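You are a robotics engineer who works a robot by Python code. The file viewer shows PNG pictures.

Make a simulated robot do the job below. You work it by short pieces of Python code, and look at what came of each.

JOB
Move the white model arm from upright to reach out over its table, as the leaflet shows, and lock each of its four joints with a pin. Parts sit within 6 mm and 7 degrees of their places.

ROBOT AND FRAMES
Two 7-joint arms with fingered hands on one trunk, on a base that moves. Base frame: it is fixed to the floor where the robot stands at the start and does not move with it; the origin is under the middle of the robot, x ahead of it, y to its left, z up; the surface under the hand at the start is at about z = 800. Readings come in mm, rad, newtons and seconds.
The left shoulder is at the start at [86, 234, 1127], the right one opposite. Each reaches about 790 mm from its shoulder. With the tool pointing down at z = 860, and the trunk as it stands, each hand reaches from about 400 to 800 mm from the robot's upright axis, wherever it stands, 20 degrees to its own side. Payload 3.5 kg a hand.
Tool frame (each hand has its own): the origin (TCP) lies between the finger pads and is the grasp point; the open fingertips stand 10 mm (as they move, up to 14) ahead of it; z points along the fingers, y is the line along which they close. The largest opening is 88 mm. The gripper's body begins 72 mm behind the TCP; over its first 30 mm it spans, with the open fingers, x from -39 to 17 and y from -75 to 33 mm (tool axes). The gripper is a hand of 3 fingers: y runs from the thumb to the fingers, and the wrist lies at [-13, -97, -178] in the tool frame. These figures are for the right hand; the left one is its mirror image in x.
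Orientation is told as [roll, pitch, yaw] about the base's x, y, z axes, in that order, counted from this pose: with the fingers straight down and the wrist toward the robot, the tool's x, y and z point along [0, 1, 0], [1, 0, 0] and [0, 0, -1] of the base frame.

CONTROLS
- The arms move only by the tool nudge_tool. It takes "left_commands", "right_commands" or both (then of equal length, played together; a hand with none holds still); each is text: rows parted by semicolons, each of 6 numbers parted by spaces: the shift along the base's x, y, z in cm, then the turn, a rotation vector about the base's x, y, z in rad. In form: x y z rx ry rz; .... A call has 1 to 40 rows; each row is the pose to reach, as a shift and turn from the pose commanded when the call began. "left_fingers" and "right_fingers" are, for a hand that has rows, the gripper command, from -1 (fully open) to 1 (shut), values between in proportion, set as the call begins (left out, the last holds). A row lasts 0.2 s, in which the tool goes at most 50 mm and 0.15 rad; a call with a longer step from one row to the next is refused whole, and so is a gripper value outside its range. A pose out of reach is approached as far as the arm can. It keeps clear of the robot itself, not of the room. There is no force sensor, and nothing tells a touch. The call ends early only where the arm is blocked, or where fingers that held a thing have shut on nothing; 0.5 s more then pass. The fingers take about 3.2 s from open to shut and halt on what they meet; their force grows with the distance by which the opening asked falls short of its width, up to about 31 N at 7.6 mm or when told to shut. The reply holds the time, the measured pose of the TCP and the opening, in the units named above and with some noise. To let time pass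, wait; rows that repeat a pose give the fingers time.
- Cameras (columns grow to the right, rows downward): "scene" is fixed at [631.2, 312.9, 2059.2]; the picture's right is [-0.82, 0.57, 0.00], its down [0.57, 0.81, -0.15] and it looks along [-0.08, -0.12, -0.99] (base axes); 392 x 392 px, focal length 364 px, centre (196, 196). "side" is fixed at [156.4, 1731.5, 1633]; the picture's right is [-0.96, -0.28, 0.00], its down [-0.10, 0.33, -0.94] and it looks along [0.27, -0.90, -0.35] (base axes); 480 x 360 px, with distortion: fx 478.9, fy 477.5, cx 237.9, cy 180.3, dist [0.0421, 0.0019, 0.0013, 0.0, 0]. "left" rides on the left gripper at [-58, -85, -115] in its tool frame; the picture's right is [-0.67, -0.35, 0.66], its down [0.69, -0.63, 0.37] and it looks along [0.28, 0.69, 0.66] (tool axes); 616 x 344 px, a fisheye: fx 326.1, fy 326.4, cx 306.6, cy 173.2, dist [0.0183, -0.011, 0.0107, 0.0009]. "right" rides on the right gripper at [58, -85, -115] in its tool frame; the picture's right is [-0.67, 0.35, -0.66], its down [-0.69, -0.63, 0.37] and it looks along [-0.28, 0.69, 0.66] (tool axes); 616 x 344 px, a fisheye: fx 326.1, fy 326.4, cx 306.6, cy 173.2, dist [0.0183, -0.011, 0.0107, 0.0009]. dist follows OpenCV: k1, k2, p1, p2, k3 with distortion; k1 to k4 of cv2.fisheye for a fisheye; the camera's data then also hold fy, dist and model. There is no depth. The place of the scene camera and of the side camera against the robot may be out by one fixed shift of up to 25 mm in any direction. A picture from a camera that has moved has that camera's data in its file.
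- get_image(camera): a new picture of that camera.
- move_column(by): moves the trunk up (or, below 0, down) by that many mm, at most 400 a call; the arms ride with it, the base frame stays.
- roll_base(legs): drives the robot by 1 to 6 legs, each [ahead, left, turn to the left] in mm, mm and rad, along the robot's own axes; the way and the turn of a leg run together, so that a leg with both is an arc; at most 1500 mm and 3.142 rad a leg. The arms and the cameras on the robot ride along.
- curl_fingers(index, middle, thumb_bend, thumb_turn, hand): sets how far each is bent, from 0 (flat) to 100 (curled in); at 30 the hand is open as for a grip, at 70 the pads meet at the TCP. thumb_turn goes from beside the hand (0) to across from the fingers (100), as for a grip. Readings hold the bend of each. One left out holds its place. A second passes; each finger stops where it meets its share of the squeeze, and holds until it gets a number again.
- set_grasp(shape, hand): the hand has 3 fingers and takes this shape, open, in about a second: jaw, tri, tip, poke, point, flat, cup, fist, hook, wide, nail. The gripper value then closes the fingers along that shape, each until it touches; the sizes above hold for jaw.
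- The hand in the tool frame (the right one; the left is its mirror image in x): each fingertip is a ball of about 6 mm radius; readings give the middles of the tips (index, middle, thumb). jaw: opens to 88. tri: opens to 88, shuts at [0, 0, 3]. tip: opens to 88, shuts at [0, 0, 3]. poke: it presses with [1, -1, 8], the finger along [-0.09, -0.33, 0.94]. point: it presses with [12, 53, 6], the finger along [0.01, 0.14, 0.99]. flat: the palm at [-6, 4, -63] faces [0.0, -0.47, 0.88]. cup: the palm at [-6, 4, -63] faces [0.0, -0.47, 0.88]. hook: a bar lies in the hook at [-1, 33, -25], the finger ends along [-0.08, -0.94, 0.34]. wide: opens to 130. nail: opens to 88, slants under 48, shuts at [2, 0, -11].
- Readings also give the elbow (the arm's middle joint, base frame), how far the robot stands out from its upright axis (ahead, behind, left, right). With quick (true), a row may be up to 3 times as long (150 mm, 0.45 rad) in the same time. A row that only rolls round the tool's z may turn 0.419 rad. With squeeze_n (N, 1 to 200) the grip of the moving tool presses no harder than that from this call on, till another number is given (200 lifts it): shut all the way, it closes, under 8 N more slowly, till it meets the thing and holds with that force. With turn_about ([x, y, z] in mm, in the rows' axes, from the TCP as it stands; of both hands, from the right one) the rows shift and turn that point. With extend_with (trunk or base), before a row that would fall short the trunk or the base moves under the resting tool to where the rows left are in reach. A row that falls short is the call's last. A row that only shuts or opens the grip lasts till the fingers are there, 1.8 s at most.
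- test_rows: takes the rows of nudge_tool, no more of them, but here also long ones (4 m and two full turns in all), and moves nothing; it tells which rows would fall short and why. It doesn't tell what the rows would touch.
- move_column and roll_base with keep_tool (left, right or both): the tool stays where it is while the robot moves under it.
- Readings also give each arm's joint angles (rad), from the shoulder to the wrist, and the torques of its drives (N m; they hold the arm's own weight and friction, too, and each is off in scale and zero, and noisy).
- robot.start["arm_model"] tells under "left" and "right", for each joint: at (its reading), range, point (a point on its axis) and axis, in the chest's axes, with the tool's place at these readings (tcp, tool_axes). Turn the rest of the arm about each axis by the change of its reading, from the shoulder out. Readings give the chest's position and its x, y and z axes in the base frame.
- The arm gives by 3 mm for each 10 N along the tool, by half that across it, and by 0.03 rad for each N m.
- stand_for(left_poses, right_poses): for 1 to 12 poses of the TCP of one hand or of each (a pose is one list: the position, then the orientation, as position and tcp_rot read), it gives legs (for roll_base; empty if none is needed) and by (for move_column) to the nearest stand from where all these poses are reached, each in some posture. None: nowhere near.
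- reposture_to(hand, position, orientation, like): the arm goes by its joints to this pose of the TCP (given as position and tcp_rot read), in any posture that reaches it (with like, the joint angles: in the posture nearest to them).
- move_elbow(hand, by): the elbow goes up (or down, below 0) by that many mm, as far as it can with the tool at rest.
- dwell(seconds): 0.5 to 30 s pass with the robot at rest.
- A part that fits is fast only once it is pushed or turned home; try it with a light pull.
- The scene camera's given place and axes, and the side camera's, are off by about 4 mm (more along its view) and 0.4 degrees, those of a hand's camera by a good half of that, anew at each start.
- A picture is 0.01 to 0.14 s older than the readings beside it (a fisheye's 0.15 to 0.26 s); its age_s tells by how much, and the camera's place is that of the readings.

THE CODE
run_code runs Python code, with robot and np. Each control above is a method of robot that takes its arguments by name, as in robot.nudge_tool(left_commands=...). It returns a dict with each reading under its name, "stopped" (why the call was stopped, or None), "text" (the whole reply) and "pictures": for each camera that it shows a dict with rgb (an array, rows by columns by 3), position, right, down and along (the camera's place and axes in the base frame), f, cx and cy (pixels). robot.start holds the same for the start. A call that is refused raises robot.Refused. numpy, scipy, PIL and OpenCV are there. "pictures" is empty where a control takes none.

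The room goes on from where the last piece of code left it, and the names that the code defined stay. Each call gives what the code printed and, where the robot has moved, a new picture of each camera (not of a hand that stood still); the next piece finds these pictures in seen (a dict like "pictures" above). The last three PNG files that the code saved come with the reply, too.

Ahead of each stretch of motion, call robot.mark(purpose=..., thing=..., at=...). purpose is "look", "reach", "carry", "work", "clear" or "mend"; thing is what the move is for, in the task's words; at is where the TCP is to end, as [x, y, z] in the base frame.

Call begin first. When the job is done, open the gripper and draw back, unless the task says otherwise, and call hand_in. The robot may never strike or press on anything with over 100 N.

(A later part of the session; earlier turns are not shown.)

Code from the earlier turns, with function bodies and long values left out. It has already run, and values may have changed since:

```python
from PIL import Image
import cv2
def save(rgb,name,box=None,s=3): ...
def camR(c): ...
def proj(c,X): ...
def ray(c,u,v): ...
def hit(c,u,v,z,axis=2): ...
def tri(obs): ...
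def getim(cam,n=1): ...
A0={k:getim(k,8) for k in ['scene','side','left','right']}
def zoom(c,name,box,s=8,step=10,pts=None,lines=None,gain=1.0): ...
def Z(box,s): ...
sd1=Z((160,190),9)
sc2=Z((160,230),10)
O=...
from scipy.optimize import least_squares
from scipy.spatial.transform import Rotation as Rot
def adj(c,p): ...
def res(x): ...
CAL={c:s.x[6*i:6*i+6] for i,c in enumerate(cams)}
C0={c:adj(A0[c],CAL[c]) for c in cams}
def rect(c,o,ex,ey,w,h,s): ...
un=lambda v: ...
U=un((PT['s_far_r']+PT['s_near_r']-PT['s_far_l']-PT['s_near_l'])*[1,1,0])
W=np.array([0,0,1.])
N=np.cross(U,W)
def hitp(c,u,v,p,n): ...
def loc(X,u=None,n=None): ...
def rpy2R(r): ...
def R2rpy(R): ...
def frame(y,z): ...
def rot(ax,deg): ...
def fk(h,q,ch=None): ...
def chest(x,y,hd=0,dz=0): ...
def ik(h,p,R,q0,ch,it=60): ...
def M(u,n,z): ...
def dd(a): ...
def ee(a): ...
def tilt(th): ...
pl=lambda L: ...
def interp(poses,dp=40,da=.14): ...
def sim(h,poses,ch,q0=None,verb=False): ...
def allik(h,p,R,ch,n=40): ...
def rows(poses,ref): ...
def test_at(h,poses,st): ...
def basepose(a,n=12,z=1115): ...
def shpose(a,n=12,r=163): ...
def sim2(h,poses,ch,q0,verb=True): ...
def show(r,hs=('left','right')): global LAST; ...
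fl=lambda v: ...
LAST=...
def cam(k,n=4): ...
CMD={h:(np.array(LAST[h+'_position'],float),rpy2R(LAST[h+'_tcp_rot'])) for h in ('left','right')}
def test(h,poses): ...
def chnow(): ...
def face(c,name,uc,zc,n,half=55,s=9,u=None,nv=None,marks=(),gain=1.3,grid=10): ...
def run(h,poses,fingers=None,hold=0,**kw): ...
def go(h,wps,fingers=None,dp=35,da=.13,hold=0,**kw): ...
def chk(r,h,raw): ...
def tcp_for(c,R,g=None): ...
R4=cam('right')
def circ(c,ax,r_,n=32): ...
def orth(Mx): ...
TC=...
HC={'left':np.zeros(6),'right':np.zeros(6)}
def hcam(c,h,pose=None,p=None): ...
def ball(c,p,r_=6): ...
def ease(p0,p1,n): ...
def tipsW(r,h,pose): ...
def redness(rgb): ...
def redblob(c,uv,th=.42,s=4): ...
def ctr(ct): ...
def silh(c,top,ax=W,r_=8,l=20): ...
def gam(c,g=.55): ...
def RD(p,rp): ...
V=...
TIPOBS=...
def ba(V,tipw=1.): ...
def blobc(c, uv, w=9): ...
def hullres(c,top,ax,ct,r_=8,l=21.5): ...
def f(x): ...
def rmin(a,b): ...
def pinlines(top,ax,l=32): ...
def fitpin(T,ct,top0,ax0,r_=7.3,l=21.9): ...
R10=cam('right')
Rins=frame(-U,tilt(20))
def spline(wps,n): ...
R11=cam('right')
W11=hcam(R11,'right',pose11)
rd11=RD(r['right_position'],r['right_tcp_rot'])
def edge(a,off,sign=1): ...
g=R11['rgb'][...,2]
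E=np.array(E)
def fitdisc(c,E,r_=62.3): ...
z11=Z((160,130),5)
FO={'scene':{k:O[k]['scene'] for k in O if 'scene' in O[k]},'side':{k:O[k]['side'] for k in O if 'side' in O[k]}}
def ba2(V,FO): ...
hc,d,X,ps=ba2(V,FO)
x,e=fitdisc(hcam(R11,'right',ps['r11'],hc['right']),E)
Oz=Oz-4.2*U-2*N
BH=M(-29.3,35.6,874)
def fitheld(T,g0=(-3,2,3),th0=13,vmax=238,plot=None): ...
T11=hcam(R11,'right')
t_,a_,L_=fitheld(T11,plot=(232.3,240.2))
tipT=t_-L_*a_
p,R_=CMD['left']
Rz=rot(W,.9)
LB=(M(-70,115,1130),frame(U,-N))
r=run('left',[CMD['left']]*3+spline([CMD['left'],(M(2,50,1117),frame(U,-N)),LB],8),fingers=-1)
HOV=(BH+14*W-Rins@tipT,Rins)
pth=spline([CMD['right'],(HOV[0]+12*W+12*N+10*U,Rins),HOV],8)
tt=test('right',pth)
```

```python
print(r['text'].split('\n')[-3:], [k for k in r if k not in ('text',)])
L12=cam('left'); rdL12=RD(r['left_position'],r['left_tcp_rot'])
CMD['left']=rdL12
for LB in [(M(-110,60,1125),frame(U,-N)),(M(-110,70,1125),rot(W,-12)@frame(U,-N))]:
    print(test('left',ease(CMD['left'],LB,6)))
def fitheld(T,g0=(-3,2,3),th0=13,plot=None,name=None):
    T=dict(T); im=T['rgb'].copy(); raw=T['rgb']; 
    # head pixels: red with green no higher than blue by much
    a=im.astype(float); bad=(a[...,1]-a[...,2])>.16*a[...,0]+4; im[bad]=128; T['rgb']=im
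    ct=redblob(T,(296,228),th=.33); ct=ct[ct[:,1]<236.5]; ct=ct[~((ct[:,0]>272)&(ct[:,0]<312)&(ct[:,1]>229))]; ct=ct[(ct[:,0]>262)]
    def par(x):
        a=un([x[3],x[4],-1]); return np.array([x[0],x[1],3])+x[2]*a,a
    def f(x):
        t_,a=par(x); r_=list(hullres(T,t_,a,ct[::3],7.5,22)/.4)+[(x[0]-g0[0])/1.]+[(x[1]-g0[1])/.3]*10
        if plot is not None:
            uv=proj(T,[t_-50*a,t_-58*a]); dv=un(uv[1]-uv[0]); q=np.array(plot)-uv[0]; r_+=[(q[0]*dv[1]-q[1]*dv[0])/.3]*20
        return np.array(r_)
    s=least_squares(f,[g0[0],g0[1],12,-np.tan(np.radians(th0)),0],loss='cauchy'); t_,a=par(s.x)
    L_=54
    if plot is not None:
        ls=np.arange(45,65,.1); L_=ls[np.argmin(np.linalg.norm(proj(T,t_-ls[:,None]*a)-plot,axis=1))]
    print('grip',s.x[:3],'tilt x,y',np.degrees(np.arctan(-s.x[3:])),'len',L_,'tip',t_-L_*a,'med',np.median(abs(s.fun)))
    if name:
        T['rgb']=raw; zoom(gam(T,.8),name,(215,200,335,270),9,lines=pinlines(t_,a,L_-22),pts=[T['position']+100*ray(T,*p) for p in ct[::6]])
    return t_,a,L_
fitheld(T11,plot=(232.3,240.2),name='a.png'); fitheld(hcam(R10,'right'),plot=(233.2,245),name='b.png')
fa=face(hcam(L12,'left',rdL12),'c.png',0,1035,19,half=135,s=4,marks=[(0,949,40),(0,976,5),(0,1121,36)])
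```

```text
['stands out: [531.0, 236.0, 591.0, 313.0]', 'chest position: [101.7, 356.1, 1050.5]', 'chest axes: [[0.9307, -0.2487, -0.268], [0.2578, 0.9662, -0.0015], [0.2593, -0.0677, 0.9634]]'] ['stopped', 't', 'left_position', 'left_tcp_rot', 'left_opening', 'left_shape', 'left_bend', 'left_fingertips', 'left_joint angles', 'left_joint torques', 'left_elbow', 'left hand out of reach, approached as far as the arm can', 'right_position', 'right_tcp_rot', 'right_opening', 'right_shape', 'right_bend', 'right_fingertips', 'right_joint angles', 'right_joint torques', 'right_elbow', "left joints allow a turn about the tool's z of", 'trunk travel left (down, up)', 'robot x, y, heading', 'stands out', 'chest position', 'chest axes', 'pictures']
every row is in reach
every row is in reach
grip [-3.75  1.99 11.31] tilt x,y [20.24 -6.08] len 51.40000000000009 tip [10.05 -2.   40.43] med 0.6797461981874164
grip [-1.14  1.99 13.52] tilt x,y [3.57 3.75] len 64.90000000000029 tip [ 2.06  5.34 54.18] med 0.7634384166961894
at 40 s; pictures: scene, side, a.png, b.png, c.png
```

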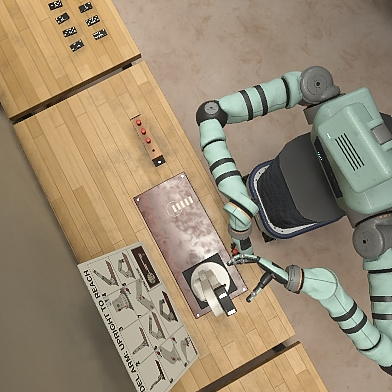

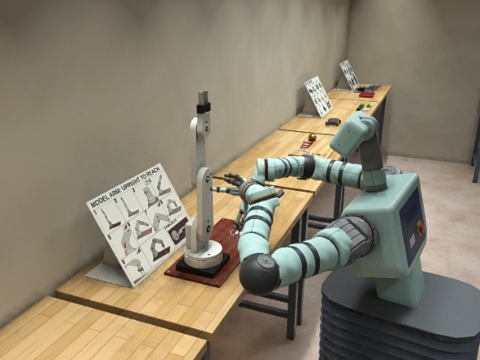

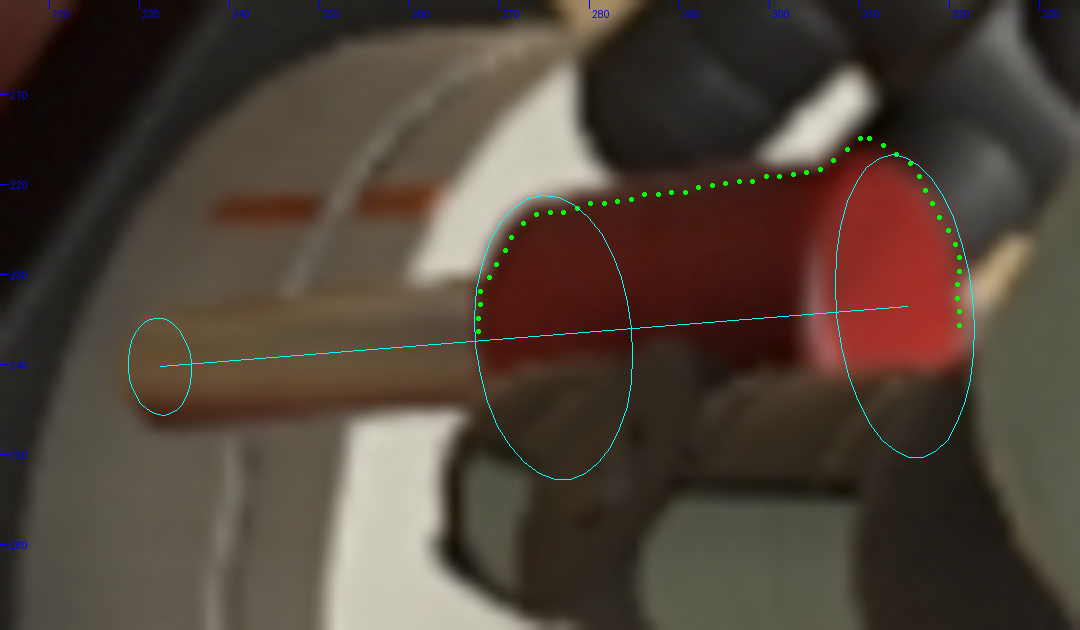

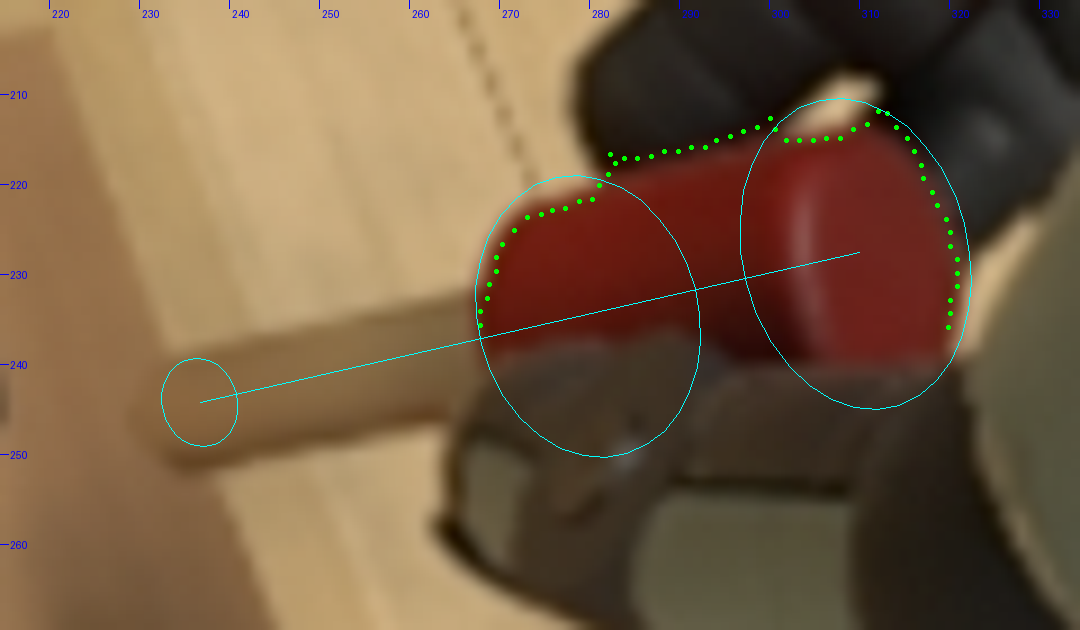

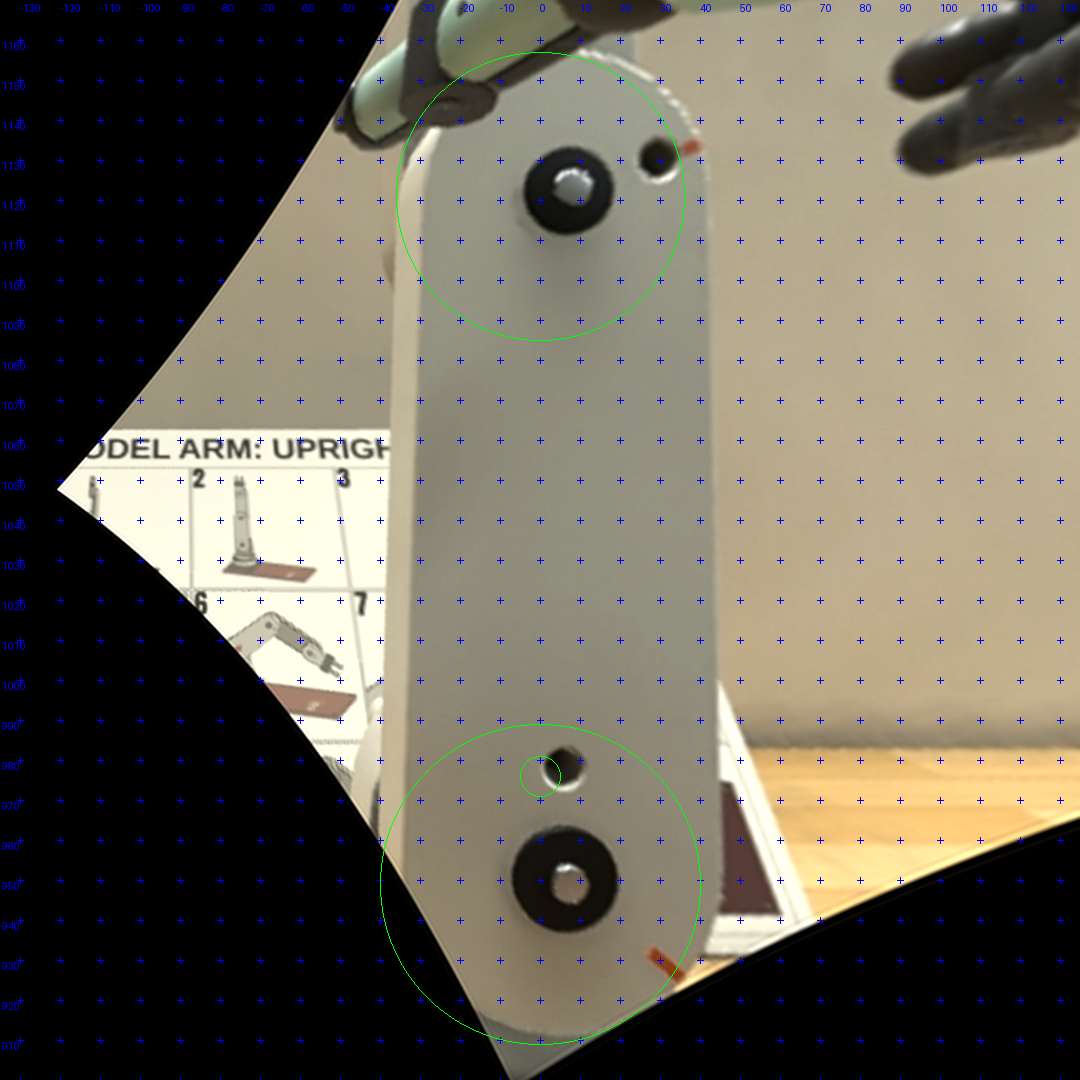

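```python
def short(r): return [k+': '+str(r[k]) for k in r if 'out of reach' in k or 'short' in k or 'block' in k]
def run2(P_,fingers={},**kw):
    n=max(len(v) for v in P_.values()); a={}
    for h,ps_ in P_.items():
        a[h+'_commands']=rows(list(ps_)+[ps_[-1]]*(n-len(ps_)),CMD[h])
    tt=robot.test_rows(**a)['text']
    if 'fall short' in tt: raise Exception(tt)
    for h in fingers: a[h+'_fingers']=fingers[h]
    r=robot.nudge_tool(**a,**kw)
    for h,ps_ in P_.items():
        if r['stopped'] is None and not short(r): CMD[h]=ps_[-1]
        else: print('STOPPED',r['stopped'],short(r)); CMD[h]=RD(r[h+'_position'],r[h+'_tcp_rot'])
        show(r,[h]); print('  err',np.array(r[h+'_position'])-ps_[-1][0],np.degrees(Rot.from_matrix(rpy2R(r[h+'_tcp_rot'])@ps_[-1][1].T).as_rotvec()))
    if r['stopped'] is not None or short(r): raise Exception('ended early')
    return r
def run(h,poses,fingers=None,hold=0,**kw): return run2({h:list(poses)+[poses[-1]]*hold},{} if fingers is None else {h:fingers},**kw)
tipT=hit(T11,232.3,240.2,43.5); print(tipT)
HOV=(BH+14*W-Rins@tipT,Rins)
LB=(M(-125,70,1125),rot(W,-12)@frame(U,-N))
r=run2({'left':ease(CMD['left'],LB,6),'right':[CMD['right']]+spline([CMD['right'],(HOV[0]+12*W+12*N+10*U,Rins),HOV],9)})
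def look(tag=None):
    global Rr,Wr,Tr,Dd,Ss
    Rr=cam('right'); Wr=hcam(Rr,'right',CMD['right']); Tr=hcam(Rr,'right'); Dd=cam('side',8); Ss=cam('scene',6)
    if tag: SAV[tag]=(Rr,CMD['right'],RD(LAST['right_position'],LAST['right_tcp_rot']),Dd,Ss)
SAV={}
look('h1')
zoom(gam(Wr,.8),'a.png',(190,190,330,290),8,lines=[circ(BH,W,5.5)])
zoom(Dd,'b.png',(190,220,230,265),22,pts=[BH,HOV[0]+Rins@tipT])
```

```text
[ 9.11 -0.32 43.5 ]
t 42.8 stopped None
left [611.7, 555.1, 1124.7] [-127.04   67.87 1124.7 ] [1.568, -0.006, -1.886] open 85.6 q [-0.164, 1.44, 0.852, 2.211, 2.232, -0.489, -1.773] tq [4.0, 9.05, 5.54, -0.28, 0.02, 0.49, 0.05] tips [[-4.5, 49.4, 1.7], [8.2, 49.1, 3.3], [-0.1, -51.9, 0.7]]
  err [ 2.34  1.79 -0.3 ] [-0.28  0.26  0.22]
t 42.8 stopped None
right [626.3, 456.7, 933.0] [-30.83  42.58 933.  ] [-0.349, 0.0, 1.458] open 10.4 q [1.85, 0.148, -1.038, 1.121, 1.733, -1.232, -0.164] tq [13.16, 3.36, 6.44, 0.83, 0.08, 0.28, -0.15] tips [[5.4, 11.4, 3.5], [-9.2, 9.6, 4.1], [0.5, -13.4, 3.3]]
  err [-0.53  1.27  1.01] [ 0.    0.   -0.18]
at 43 s; pictures: scene, right, left, side, a.png, b.png
```

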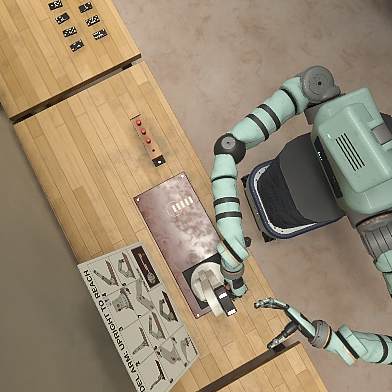

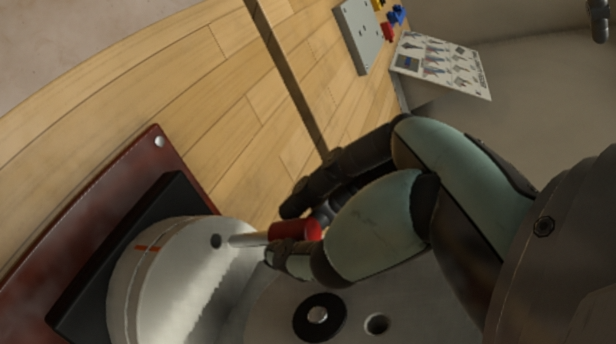

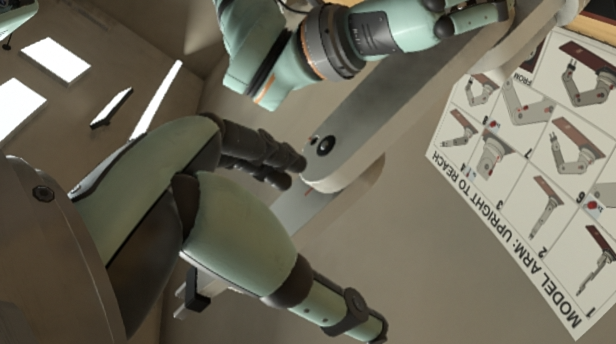

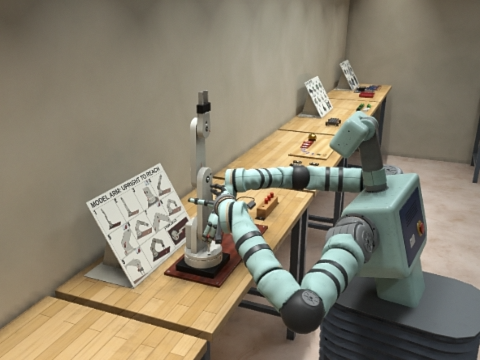

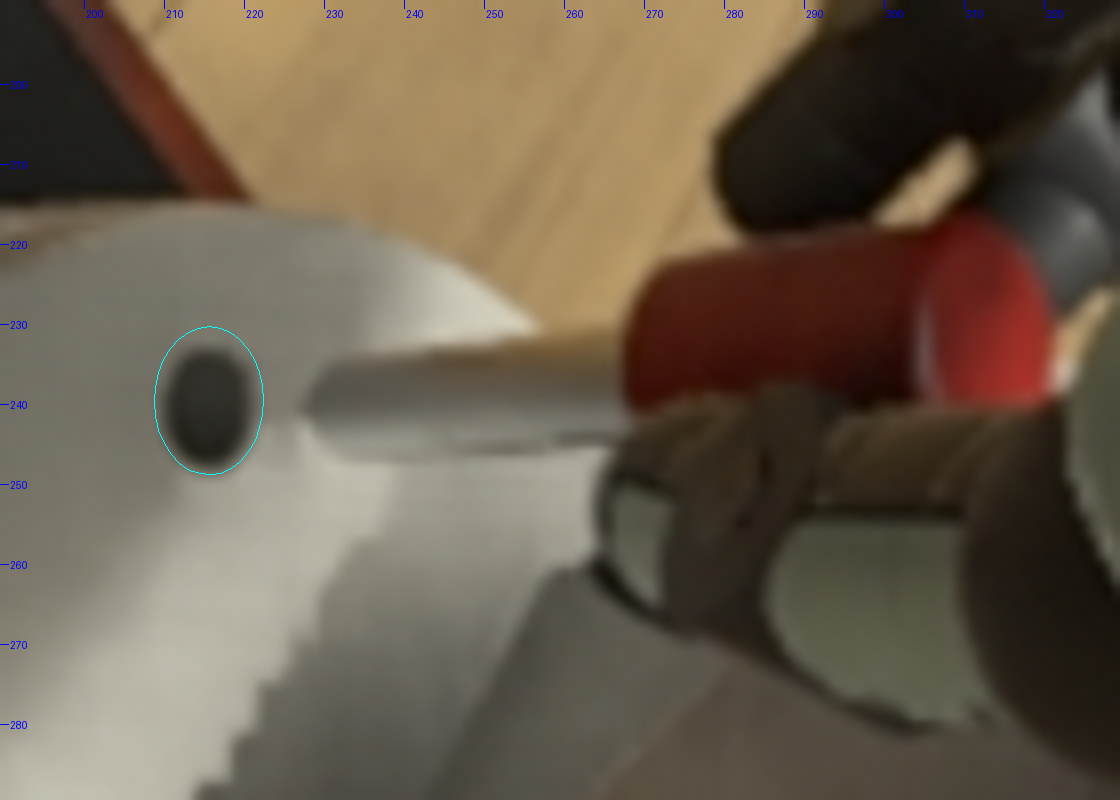

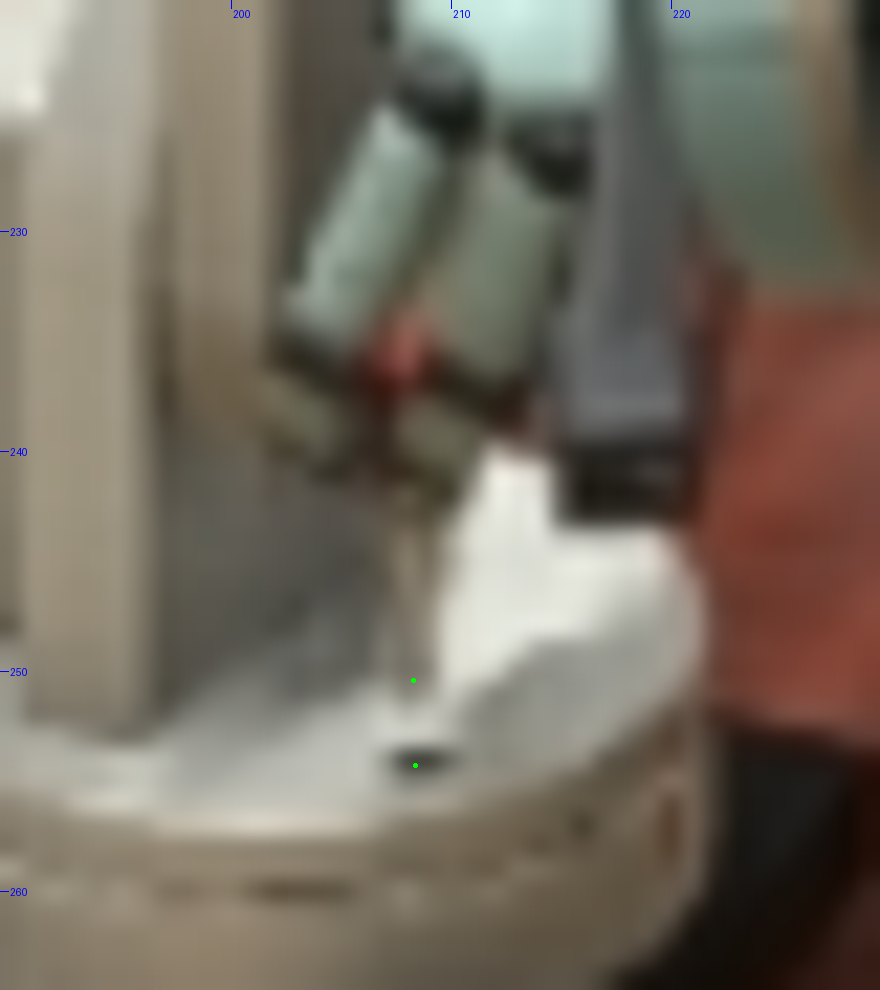

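```python
p0=HOV[0]+.3*U-.3*N
r=run('right',[(p0-dz*W,Rins) for dz in (4,9,13,16,19,22,25)])
look('h1b')
zoom(gam(Wr,.8),'a.png',(190,190,330,290),8,lines=[circ(BH,W,5.5)])
zoom(Dd,'b.png',(190,220,230,265),22,pts=[BH])
```

```text
t 44.5 stopped None
right [628.5, 454.9, 908.0] [-29.28  40.2  908.  ] [-0.349, 0.0, 1.458] open 10.4 q [1.803, 0.141, -1.058, 1.127, 1.688, -1.196, -0.18] tq [13.12, 2.96, 6.6, 1.1, 0.07, 0.25, -0.15] tips [[5.4, 11.4, 3.5], [-9.2, 9.6, 4.1], [0.5, -13.4, 3.3]]
  err [ 1.41 -0.2   1.01] [ 0.    0.   -0.18]
at 45 s; pictures: scene, right, side, a.png, b.png
```

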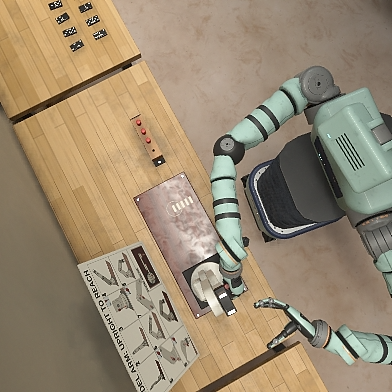

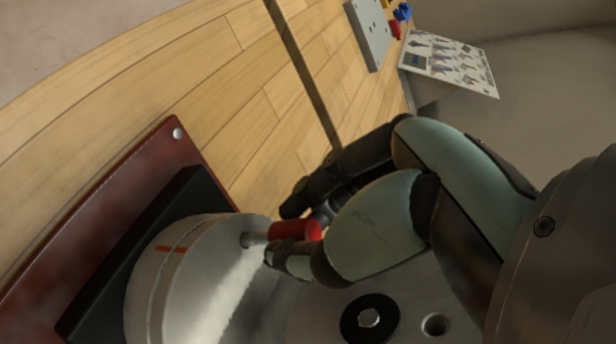

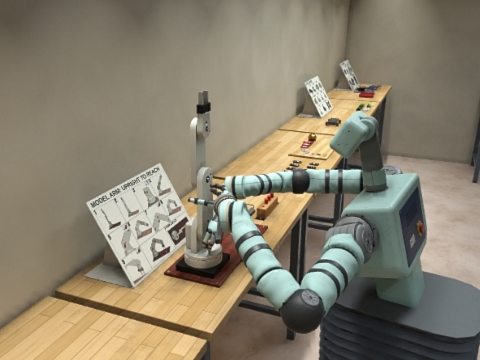

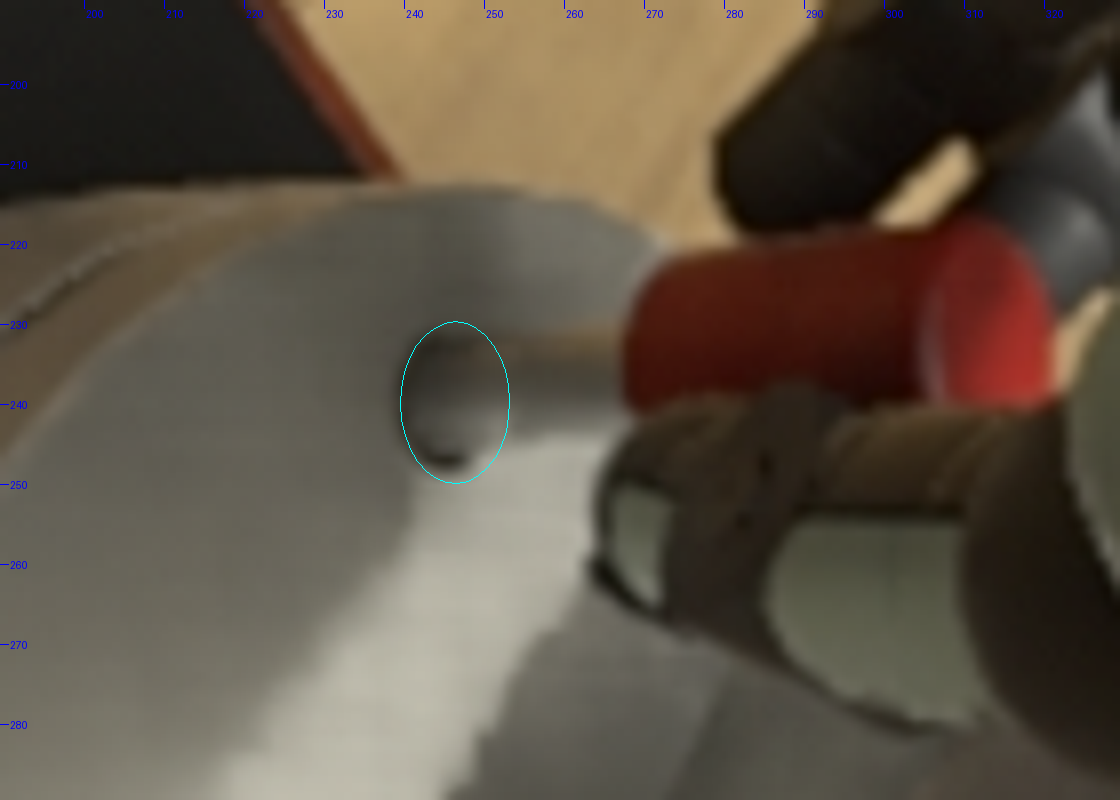

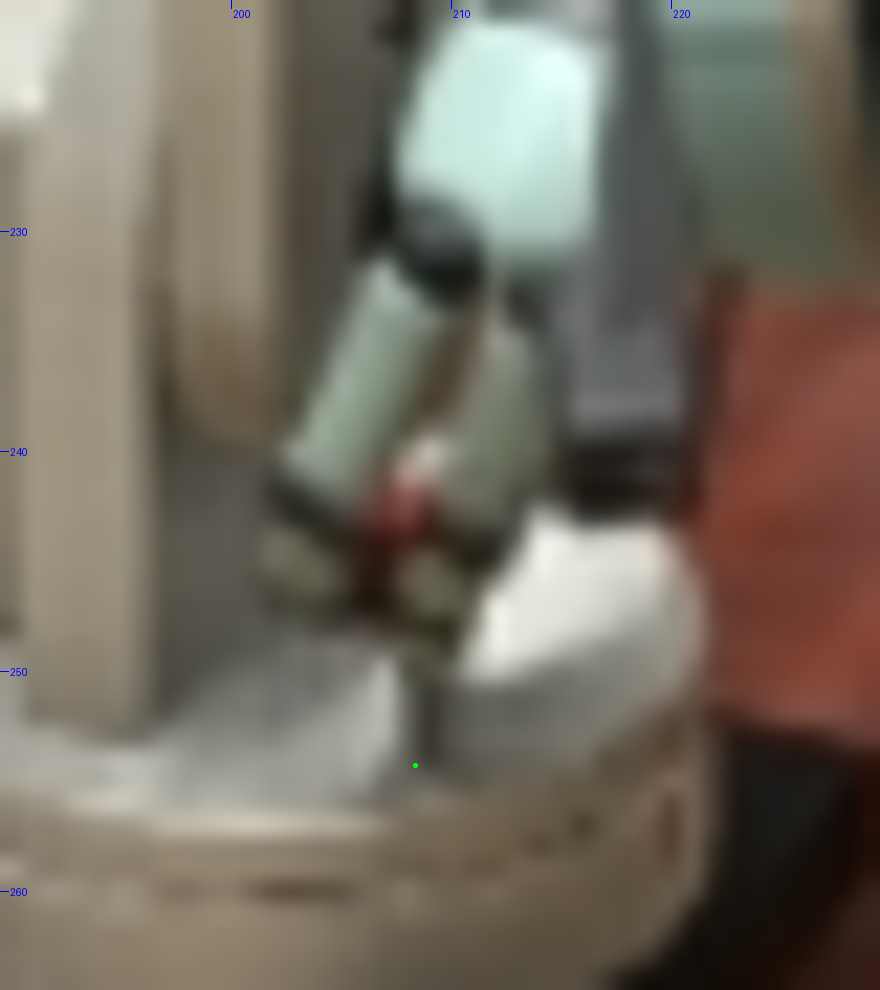

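```python
p1=CMD['right'][0]
robot.mark(purpose='work',thing='first pin, press home',at=fl(p1-24*W))
r=run('right',[(p1-dz*W+(1.8*U+.7*N)*min(dz/18,1),Rins) for dz in (3,6,10,14,18,21,23,24)])
look('h1c')
zoom(gam(Wr,.7),'a.png',(220,190,340,290),9,lines=[circ(BH,W,8),circ(BH+22*W,W,8)])
zoom(Dd,'b.png',(190,220,230,265),22,pts=[BH,BH+22*W])
```

```text
t 46.6 stopped None
right [626.2, 454.2, 886.8] [-28.33  42.41 886.8 ] [-0.352, -0.006, 1.455] open 10.3 q [1.761, 0.134, -1.073, 1.138, 1.644, -1.159, -0.188] tq [8.96, 1.06, 2.58, 0.99, 0.48, -0.57, -0.15] tips [[4.8, 8.9, 2.2], [-10.2, 10.5, 3.9], [0.5, -13.4, 3.3]]
  err [-0.    0.82  3.81] [ 0.32 -0.21 -0.35]
at 47 s; pictures: scene, right, side, a.png, b.png
```

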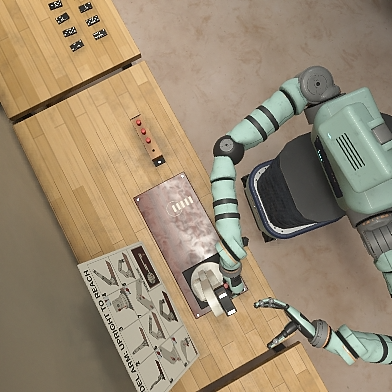

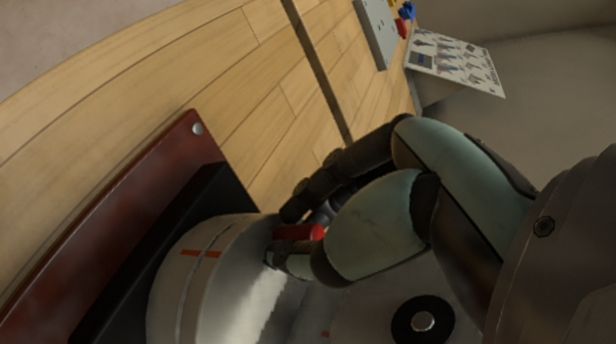

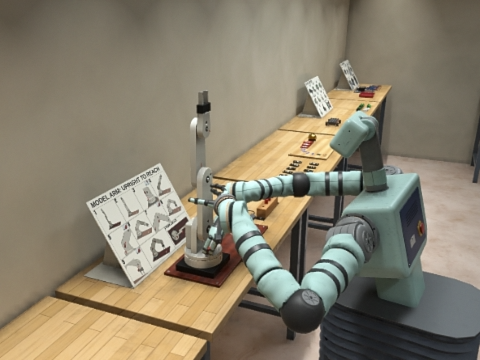

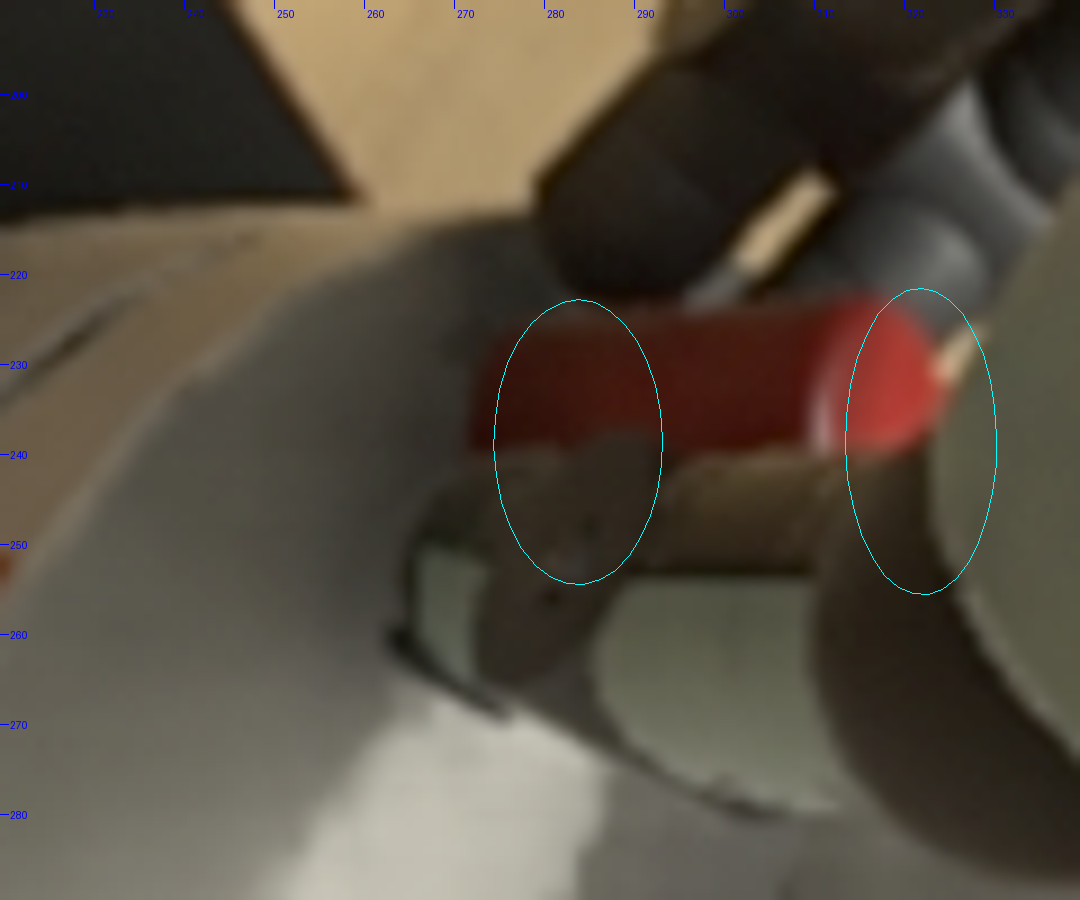

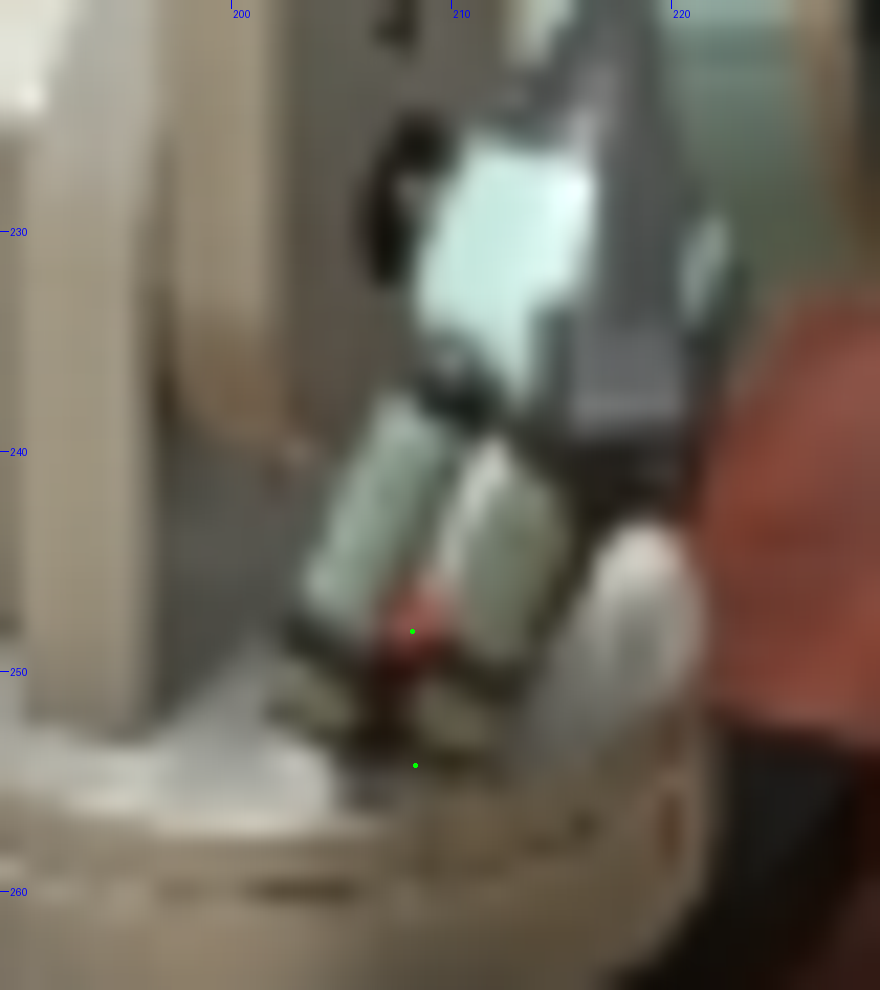

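```python
p2=CMD['right'][0]
robot.mark(purpose='work',thing='first pin, light pull',at=fl(p2+5*W))
r=run('right',[(p2+dz*W,Rins) for dz in (2,4,5)])
look('h1d')
im=Image.new('RGB',(1140,900))
for i,k in enumerate(('h1c','h1d')):
    zoom(gam(SAV[k][0],.7),'t.png',(140,200,330,275),6); im.paste(Image.open('t.png'),(0,450*i))
im.save('a.png')
def shift(a,b,box):
    A=a['rgb'][box[1]:box[3],box[0]:box[2]].mean(2).astype(np.float32); B=b['rgb'].mean(2).astype(np.float32)
    w=np.array([[1,0,box[0]],[0,1,box[1]]],np.float32); cc,w=cv2.findTransformECC(A,B,w,cv2.MOTION_TRANSLATION); return w[:,2]-box[:2],round(cc,3)
print(shift(SAV['h1c'][0],SAV['h1d'][0],(175,240,225,265)),shift(SAV['h1c'][0],SAV['h1d'][0],(303,226,320,238)))
```

```text
t 48.1 stopped None
right [626.7, 453.3, 888.2] [-27.49  41.81 888.2 ] [-0.349, 0.0, 1.454] open 9.8 q [1.765, 0.14, -1.073, 1.141, 1.649, -1.168, -0.187] tq [13.24, 2.36, 6.19, 1.05, -0.03, 0.26, -0.15] tips [[4.7, 9.1, 2.7], [-9.9, 10.7, 4.0], [0.3, -12.9, 2.7]]
  err [ 0.5  -0.08  0.21] [ 0.    0.   -0.41]
(array([-0.12, -3.69]), 0.938) (array([-0.22, -0.2 ]), 0.998)
at 48 s; pictures: scene, side, t.png, a.png
```

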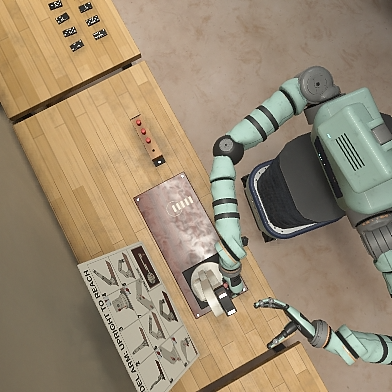

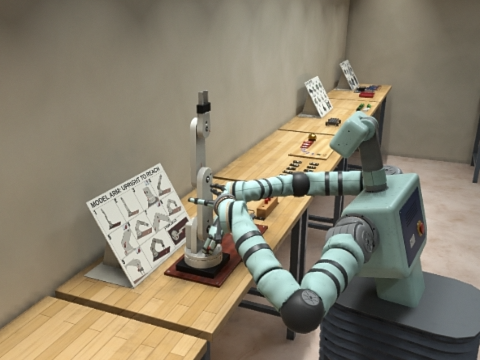

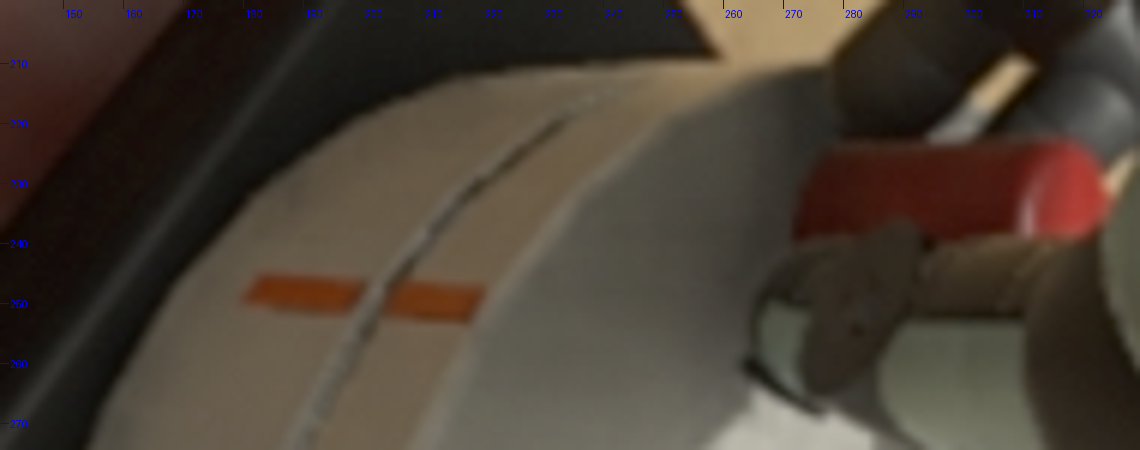

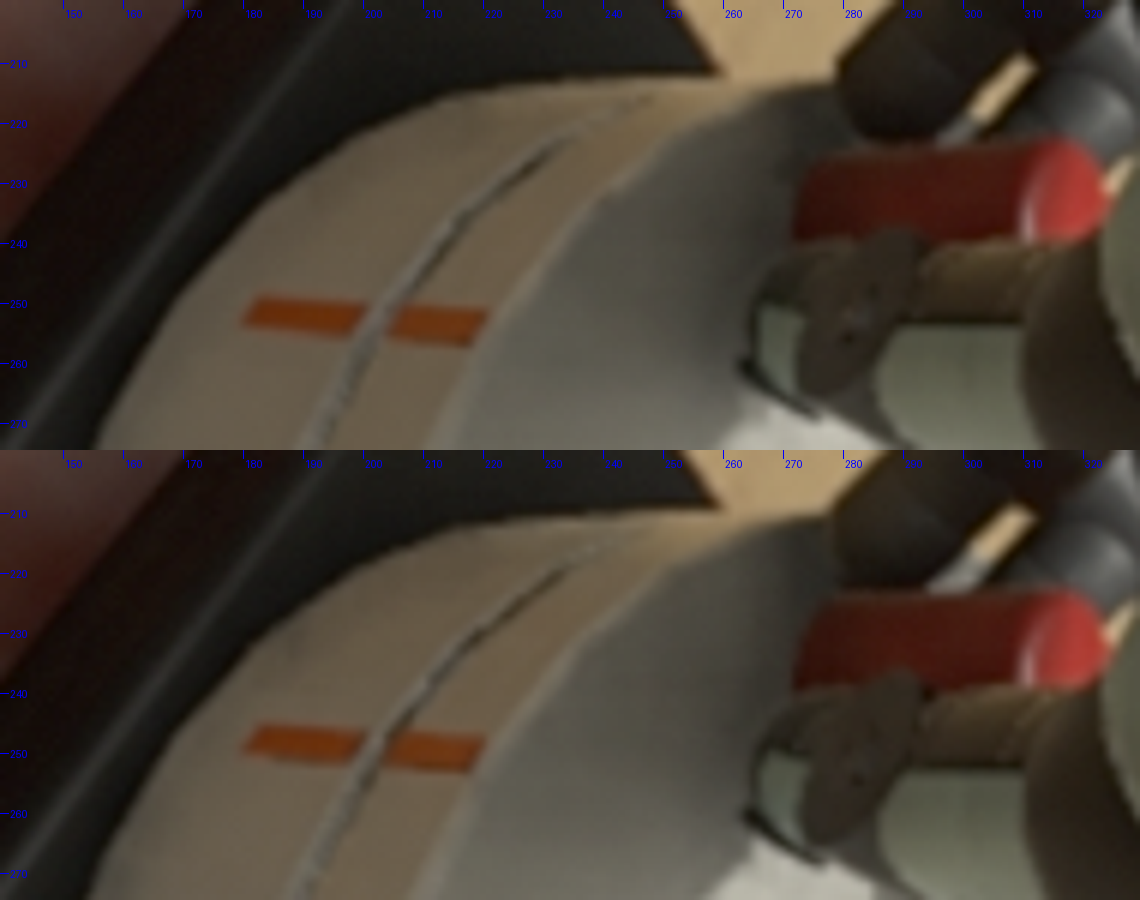

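```python
r=run('right',[(p2+dz*W,Rins) for dz in (6.3,7.5)])
look('h1e')
for i,k in enumerate(('h1d','h1e')):
    zoom(gam(SAV[k][0],.7),'t.jpg',(140,200,330,275),6); im.paste(Image.open('t.jpg'),(0,450*i))
im.save('a.png')
print(shift(SAV['h1d'][0],SAV['h1e'][0],(175,240,225,265)),shift(SAV['h1d'][0],SAV['h1e'][0],(303,226,320,238)))
```

```text
t 49.0 stopped None
right [626.6, 452.6, 890.0] [-26.78  41.84 890.  ] [-0.349, 0.0, 1.454] open 10.4 q [1.768, 0.141, -1.072, 1.147, 1.653, -1.171, -0.182] tq [13.2, 2.69, 6.43, 1.25, 0.09, 0.24, -0.13] tips [[4.7, 9.1, 2.7], [-8.9, 10.9, 2.6], [-0.9, -12.8, 2.6]]
  err [ 0.4  -0.78 -0.49] [ 0.    0.   -0.41]
(array([-2.14,  0.04]), 0.951) (array([0.26, 0.53]), 0.998)
at 49 s; pictures: scene, side, a.png
```

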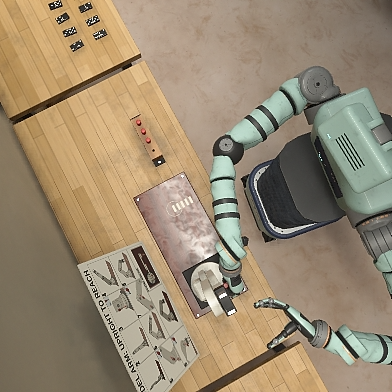

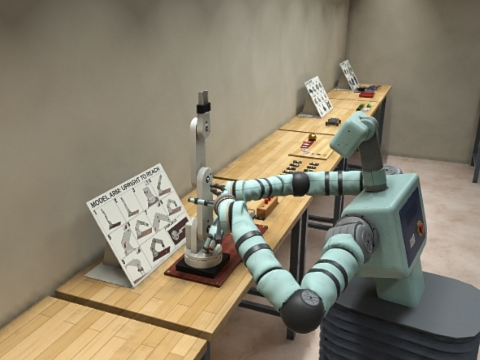

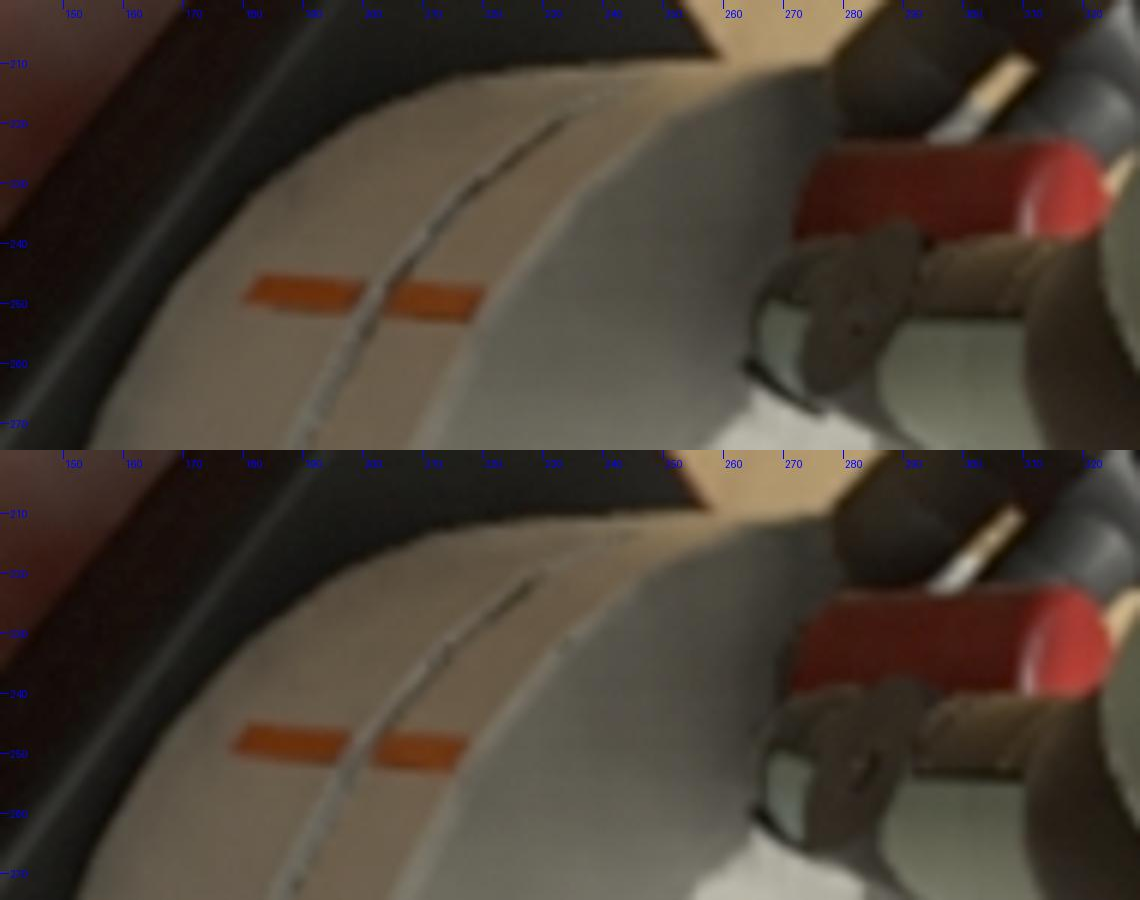

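```python
robot.mark(purpose='work',thing='first pin, press home',at=fl(p2-2*W))
r=run('right',[(p2+dz*W,Rins) for dz in (6.5,5,3.5,2,0,-1.5,-2.5)],fingers=1,squeeze_n=18)
look('h1f')
for i,k in enumerate(('h1c','h1f')):
    zoom(gam(SAV[k][0],.7),'t.jpg',(140,200,330,275),6); im.paste(Image.open('t.jpg'),(0,450*i))
im.save('a.png')
print(shift(SAV['h1c'][0],SAV['h1f'][0],(175,240,225,265)),shift(SAV['h1c'][0],SAV['h1f'][0],(303,226,320,238)))
zoom(Dd,'b.png',(190,220,230,265),22,pts=[BH,BH+22*W])
```

```text
t 50.8 stopped None
right [625.6, 453.3, 886.8] [-27.37  42.91 886.8 ] [-0.348, -0.006, 1.455] open 7.2 q [1.756, 0.134, -1.07, 1.133, 1.646, -1.157, -0.199] tq [6.63, 1.59, 0.43, -1.06, -0.11, -1.5, -0.26] tips [[6.0, 4.9, 2.6], [-9.1, 11.3, 3.0], [0.6, -9.5, 1.9]]
  err [-0.6  -0.08  6.31] [ 0.35  0.02 -0.35]
(array([ 2.08, -0.92]), 0.972) (array([ 3.95, -3.49]), 0.976)
at 51 s; pictures: scene, right, side, a.png, b.png
```

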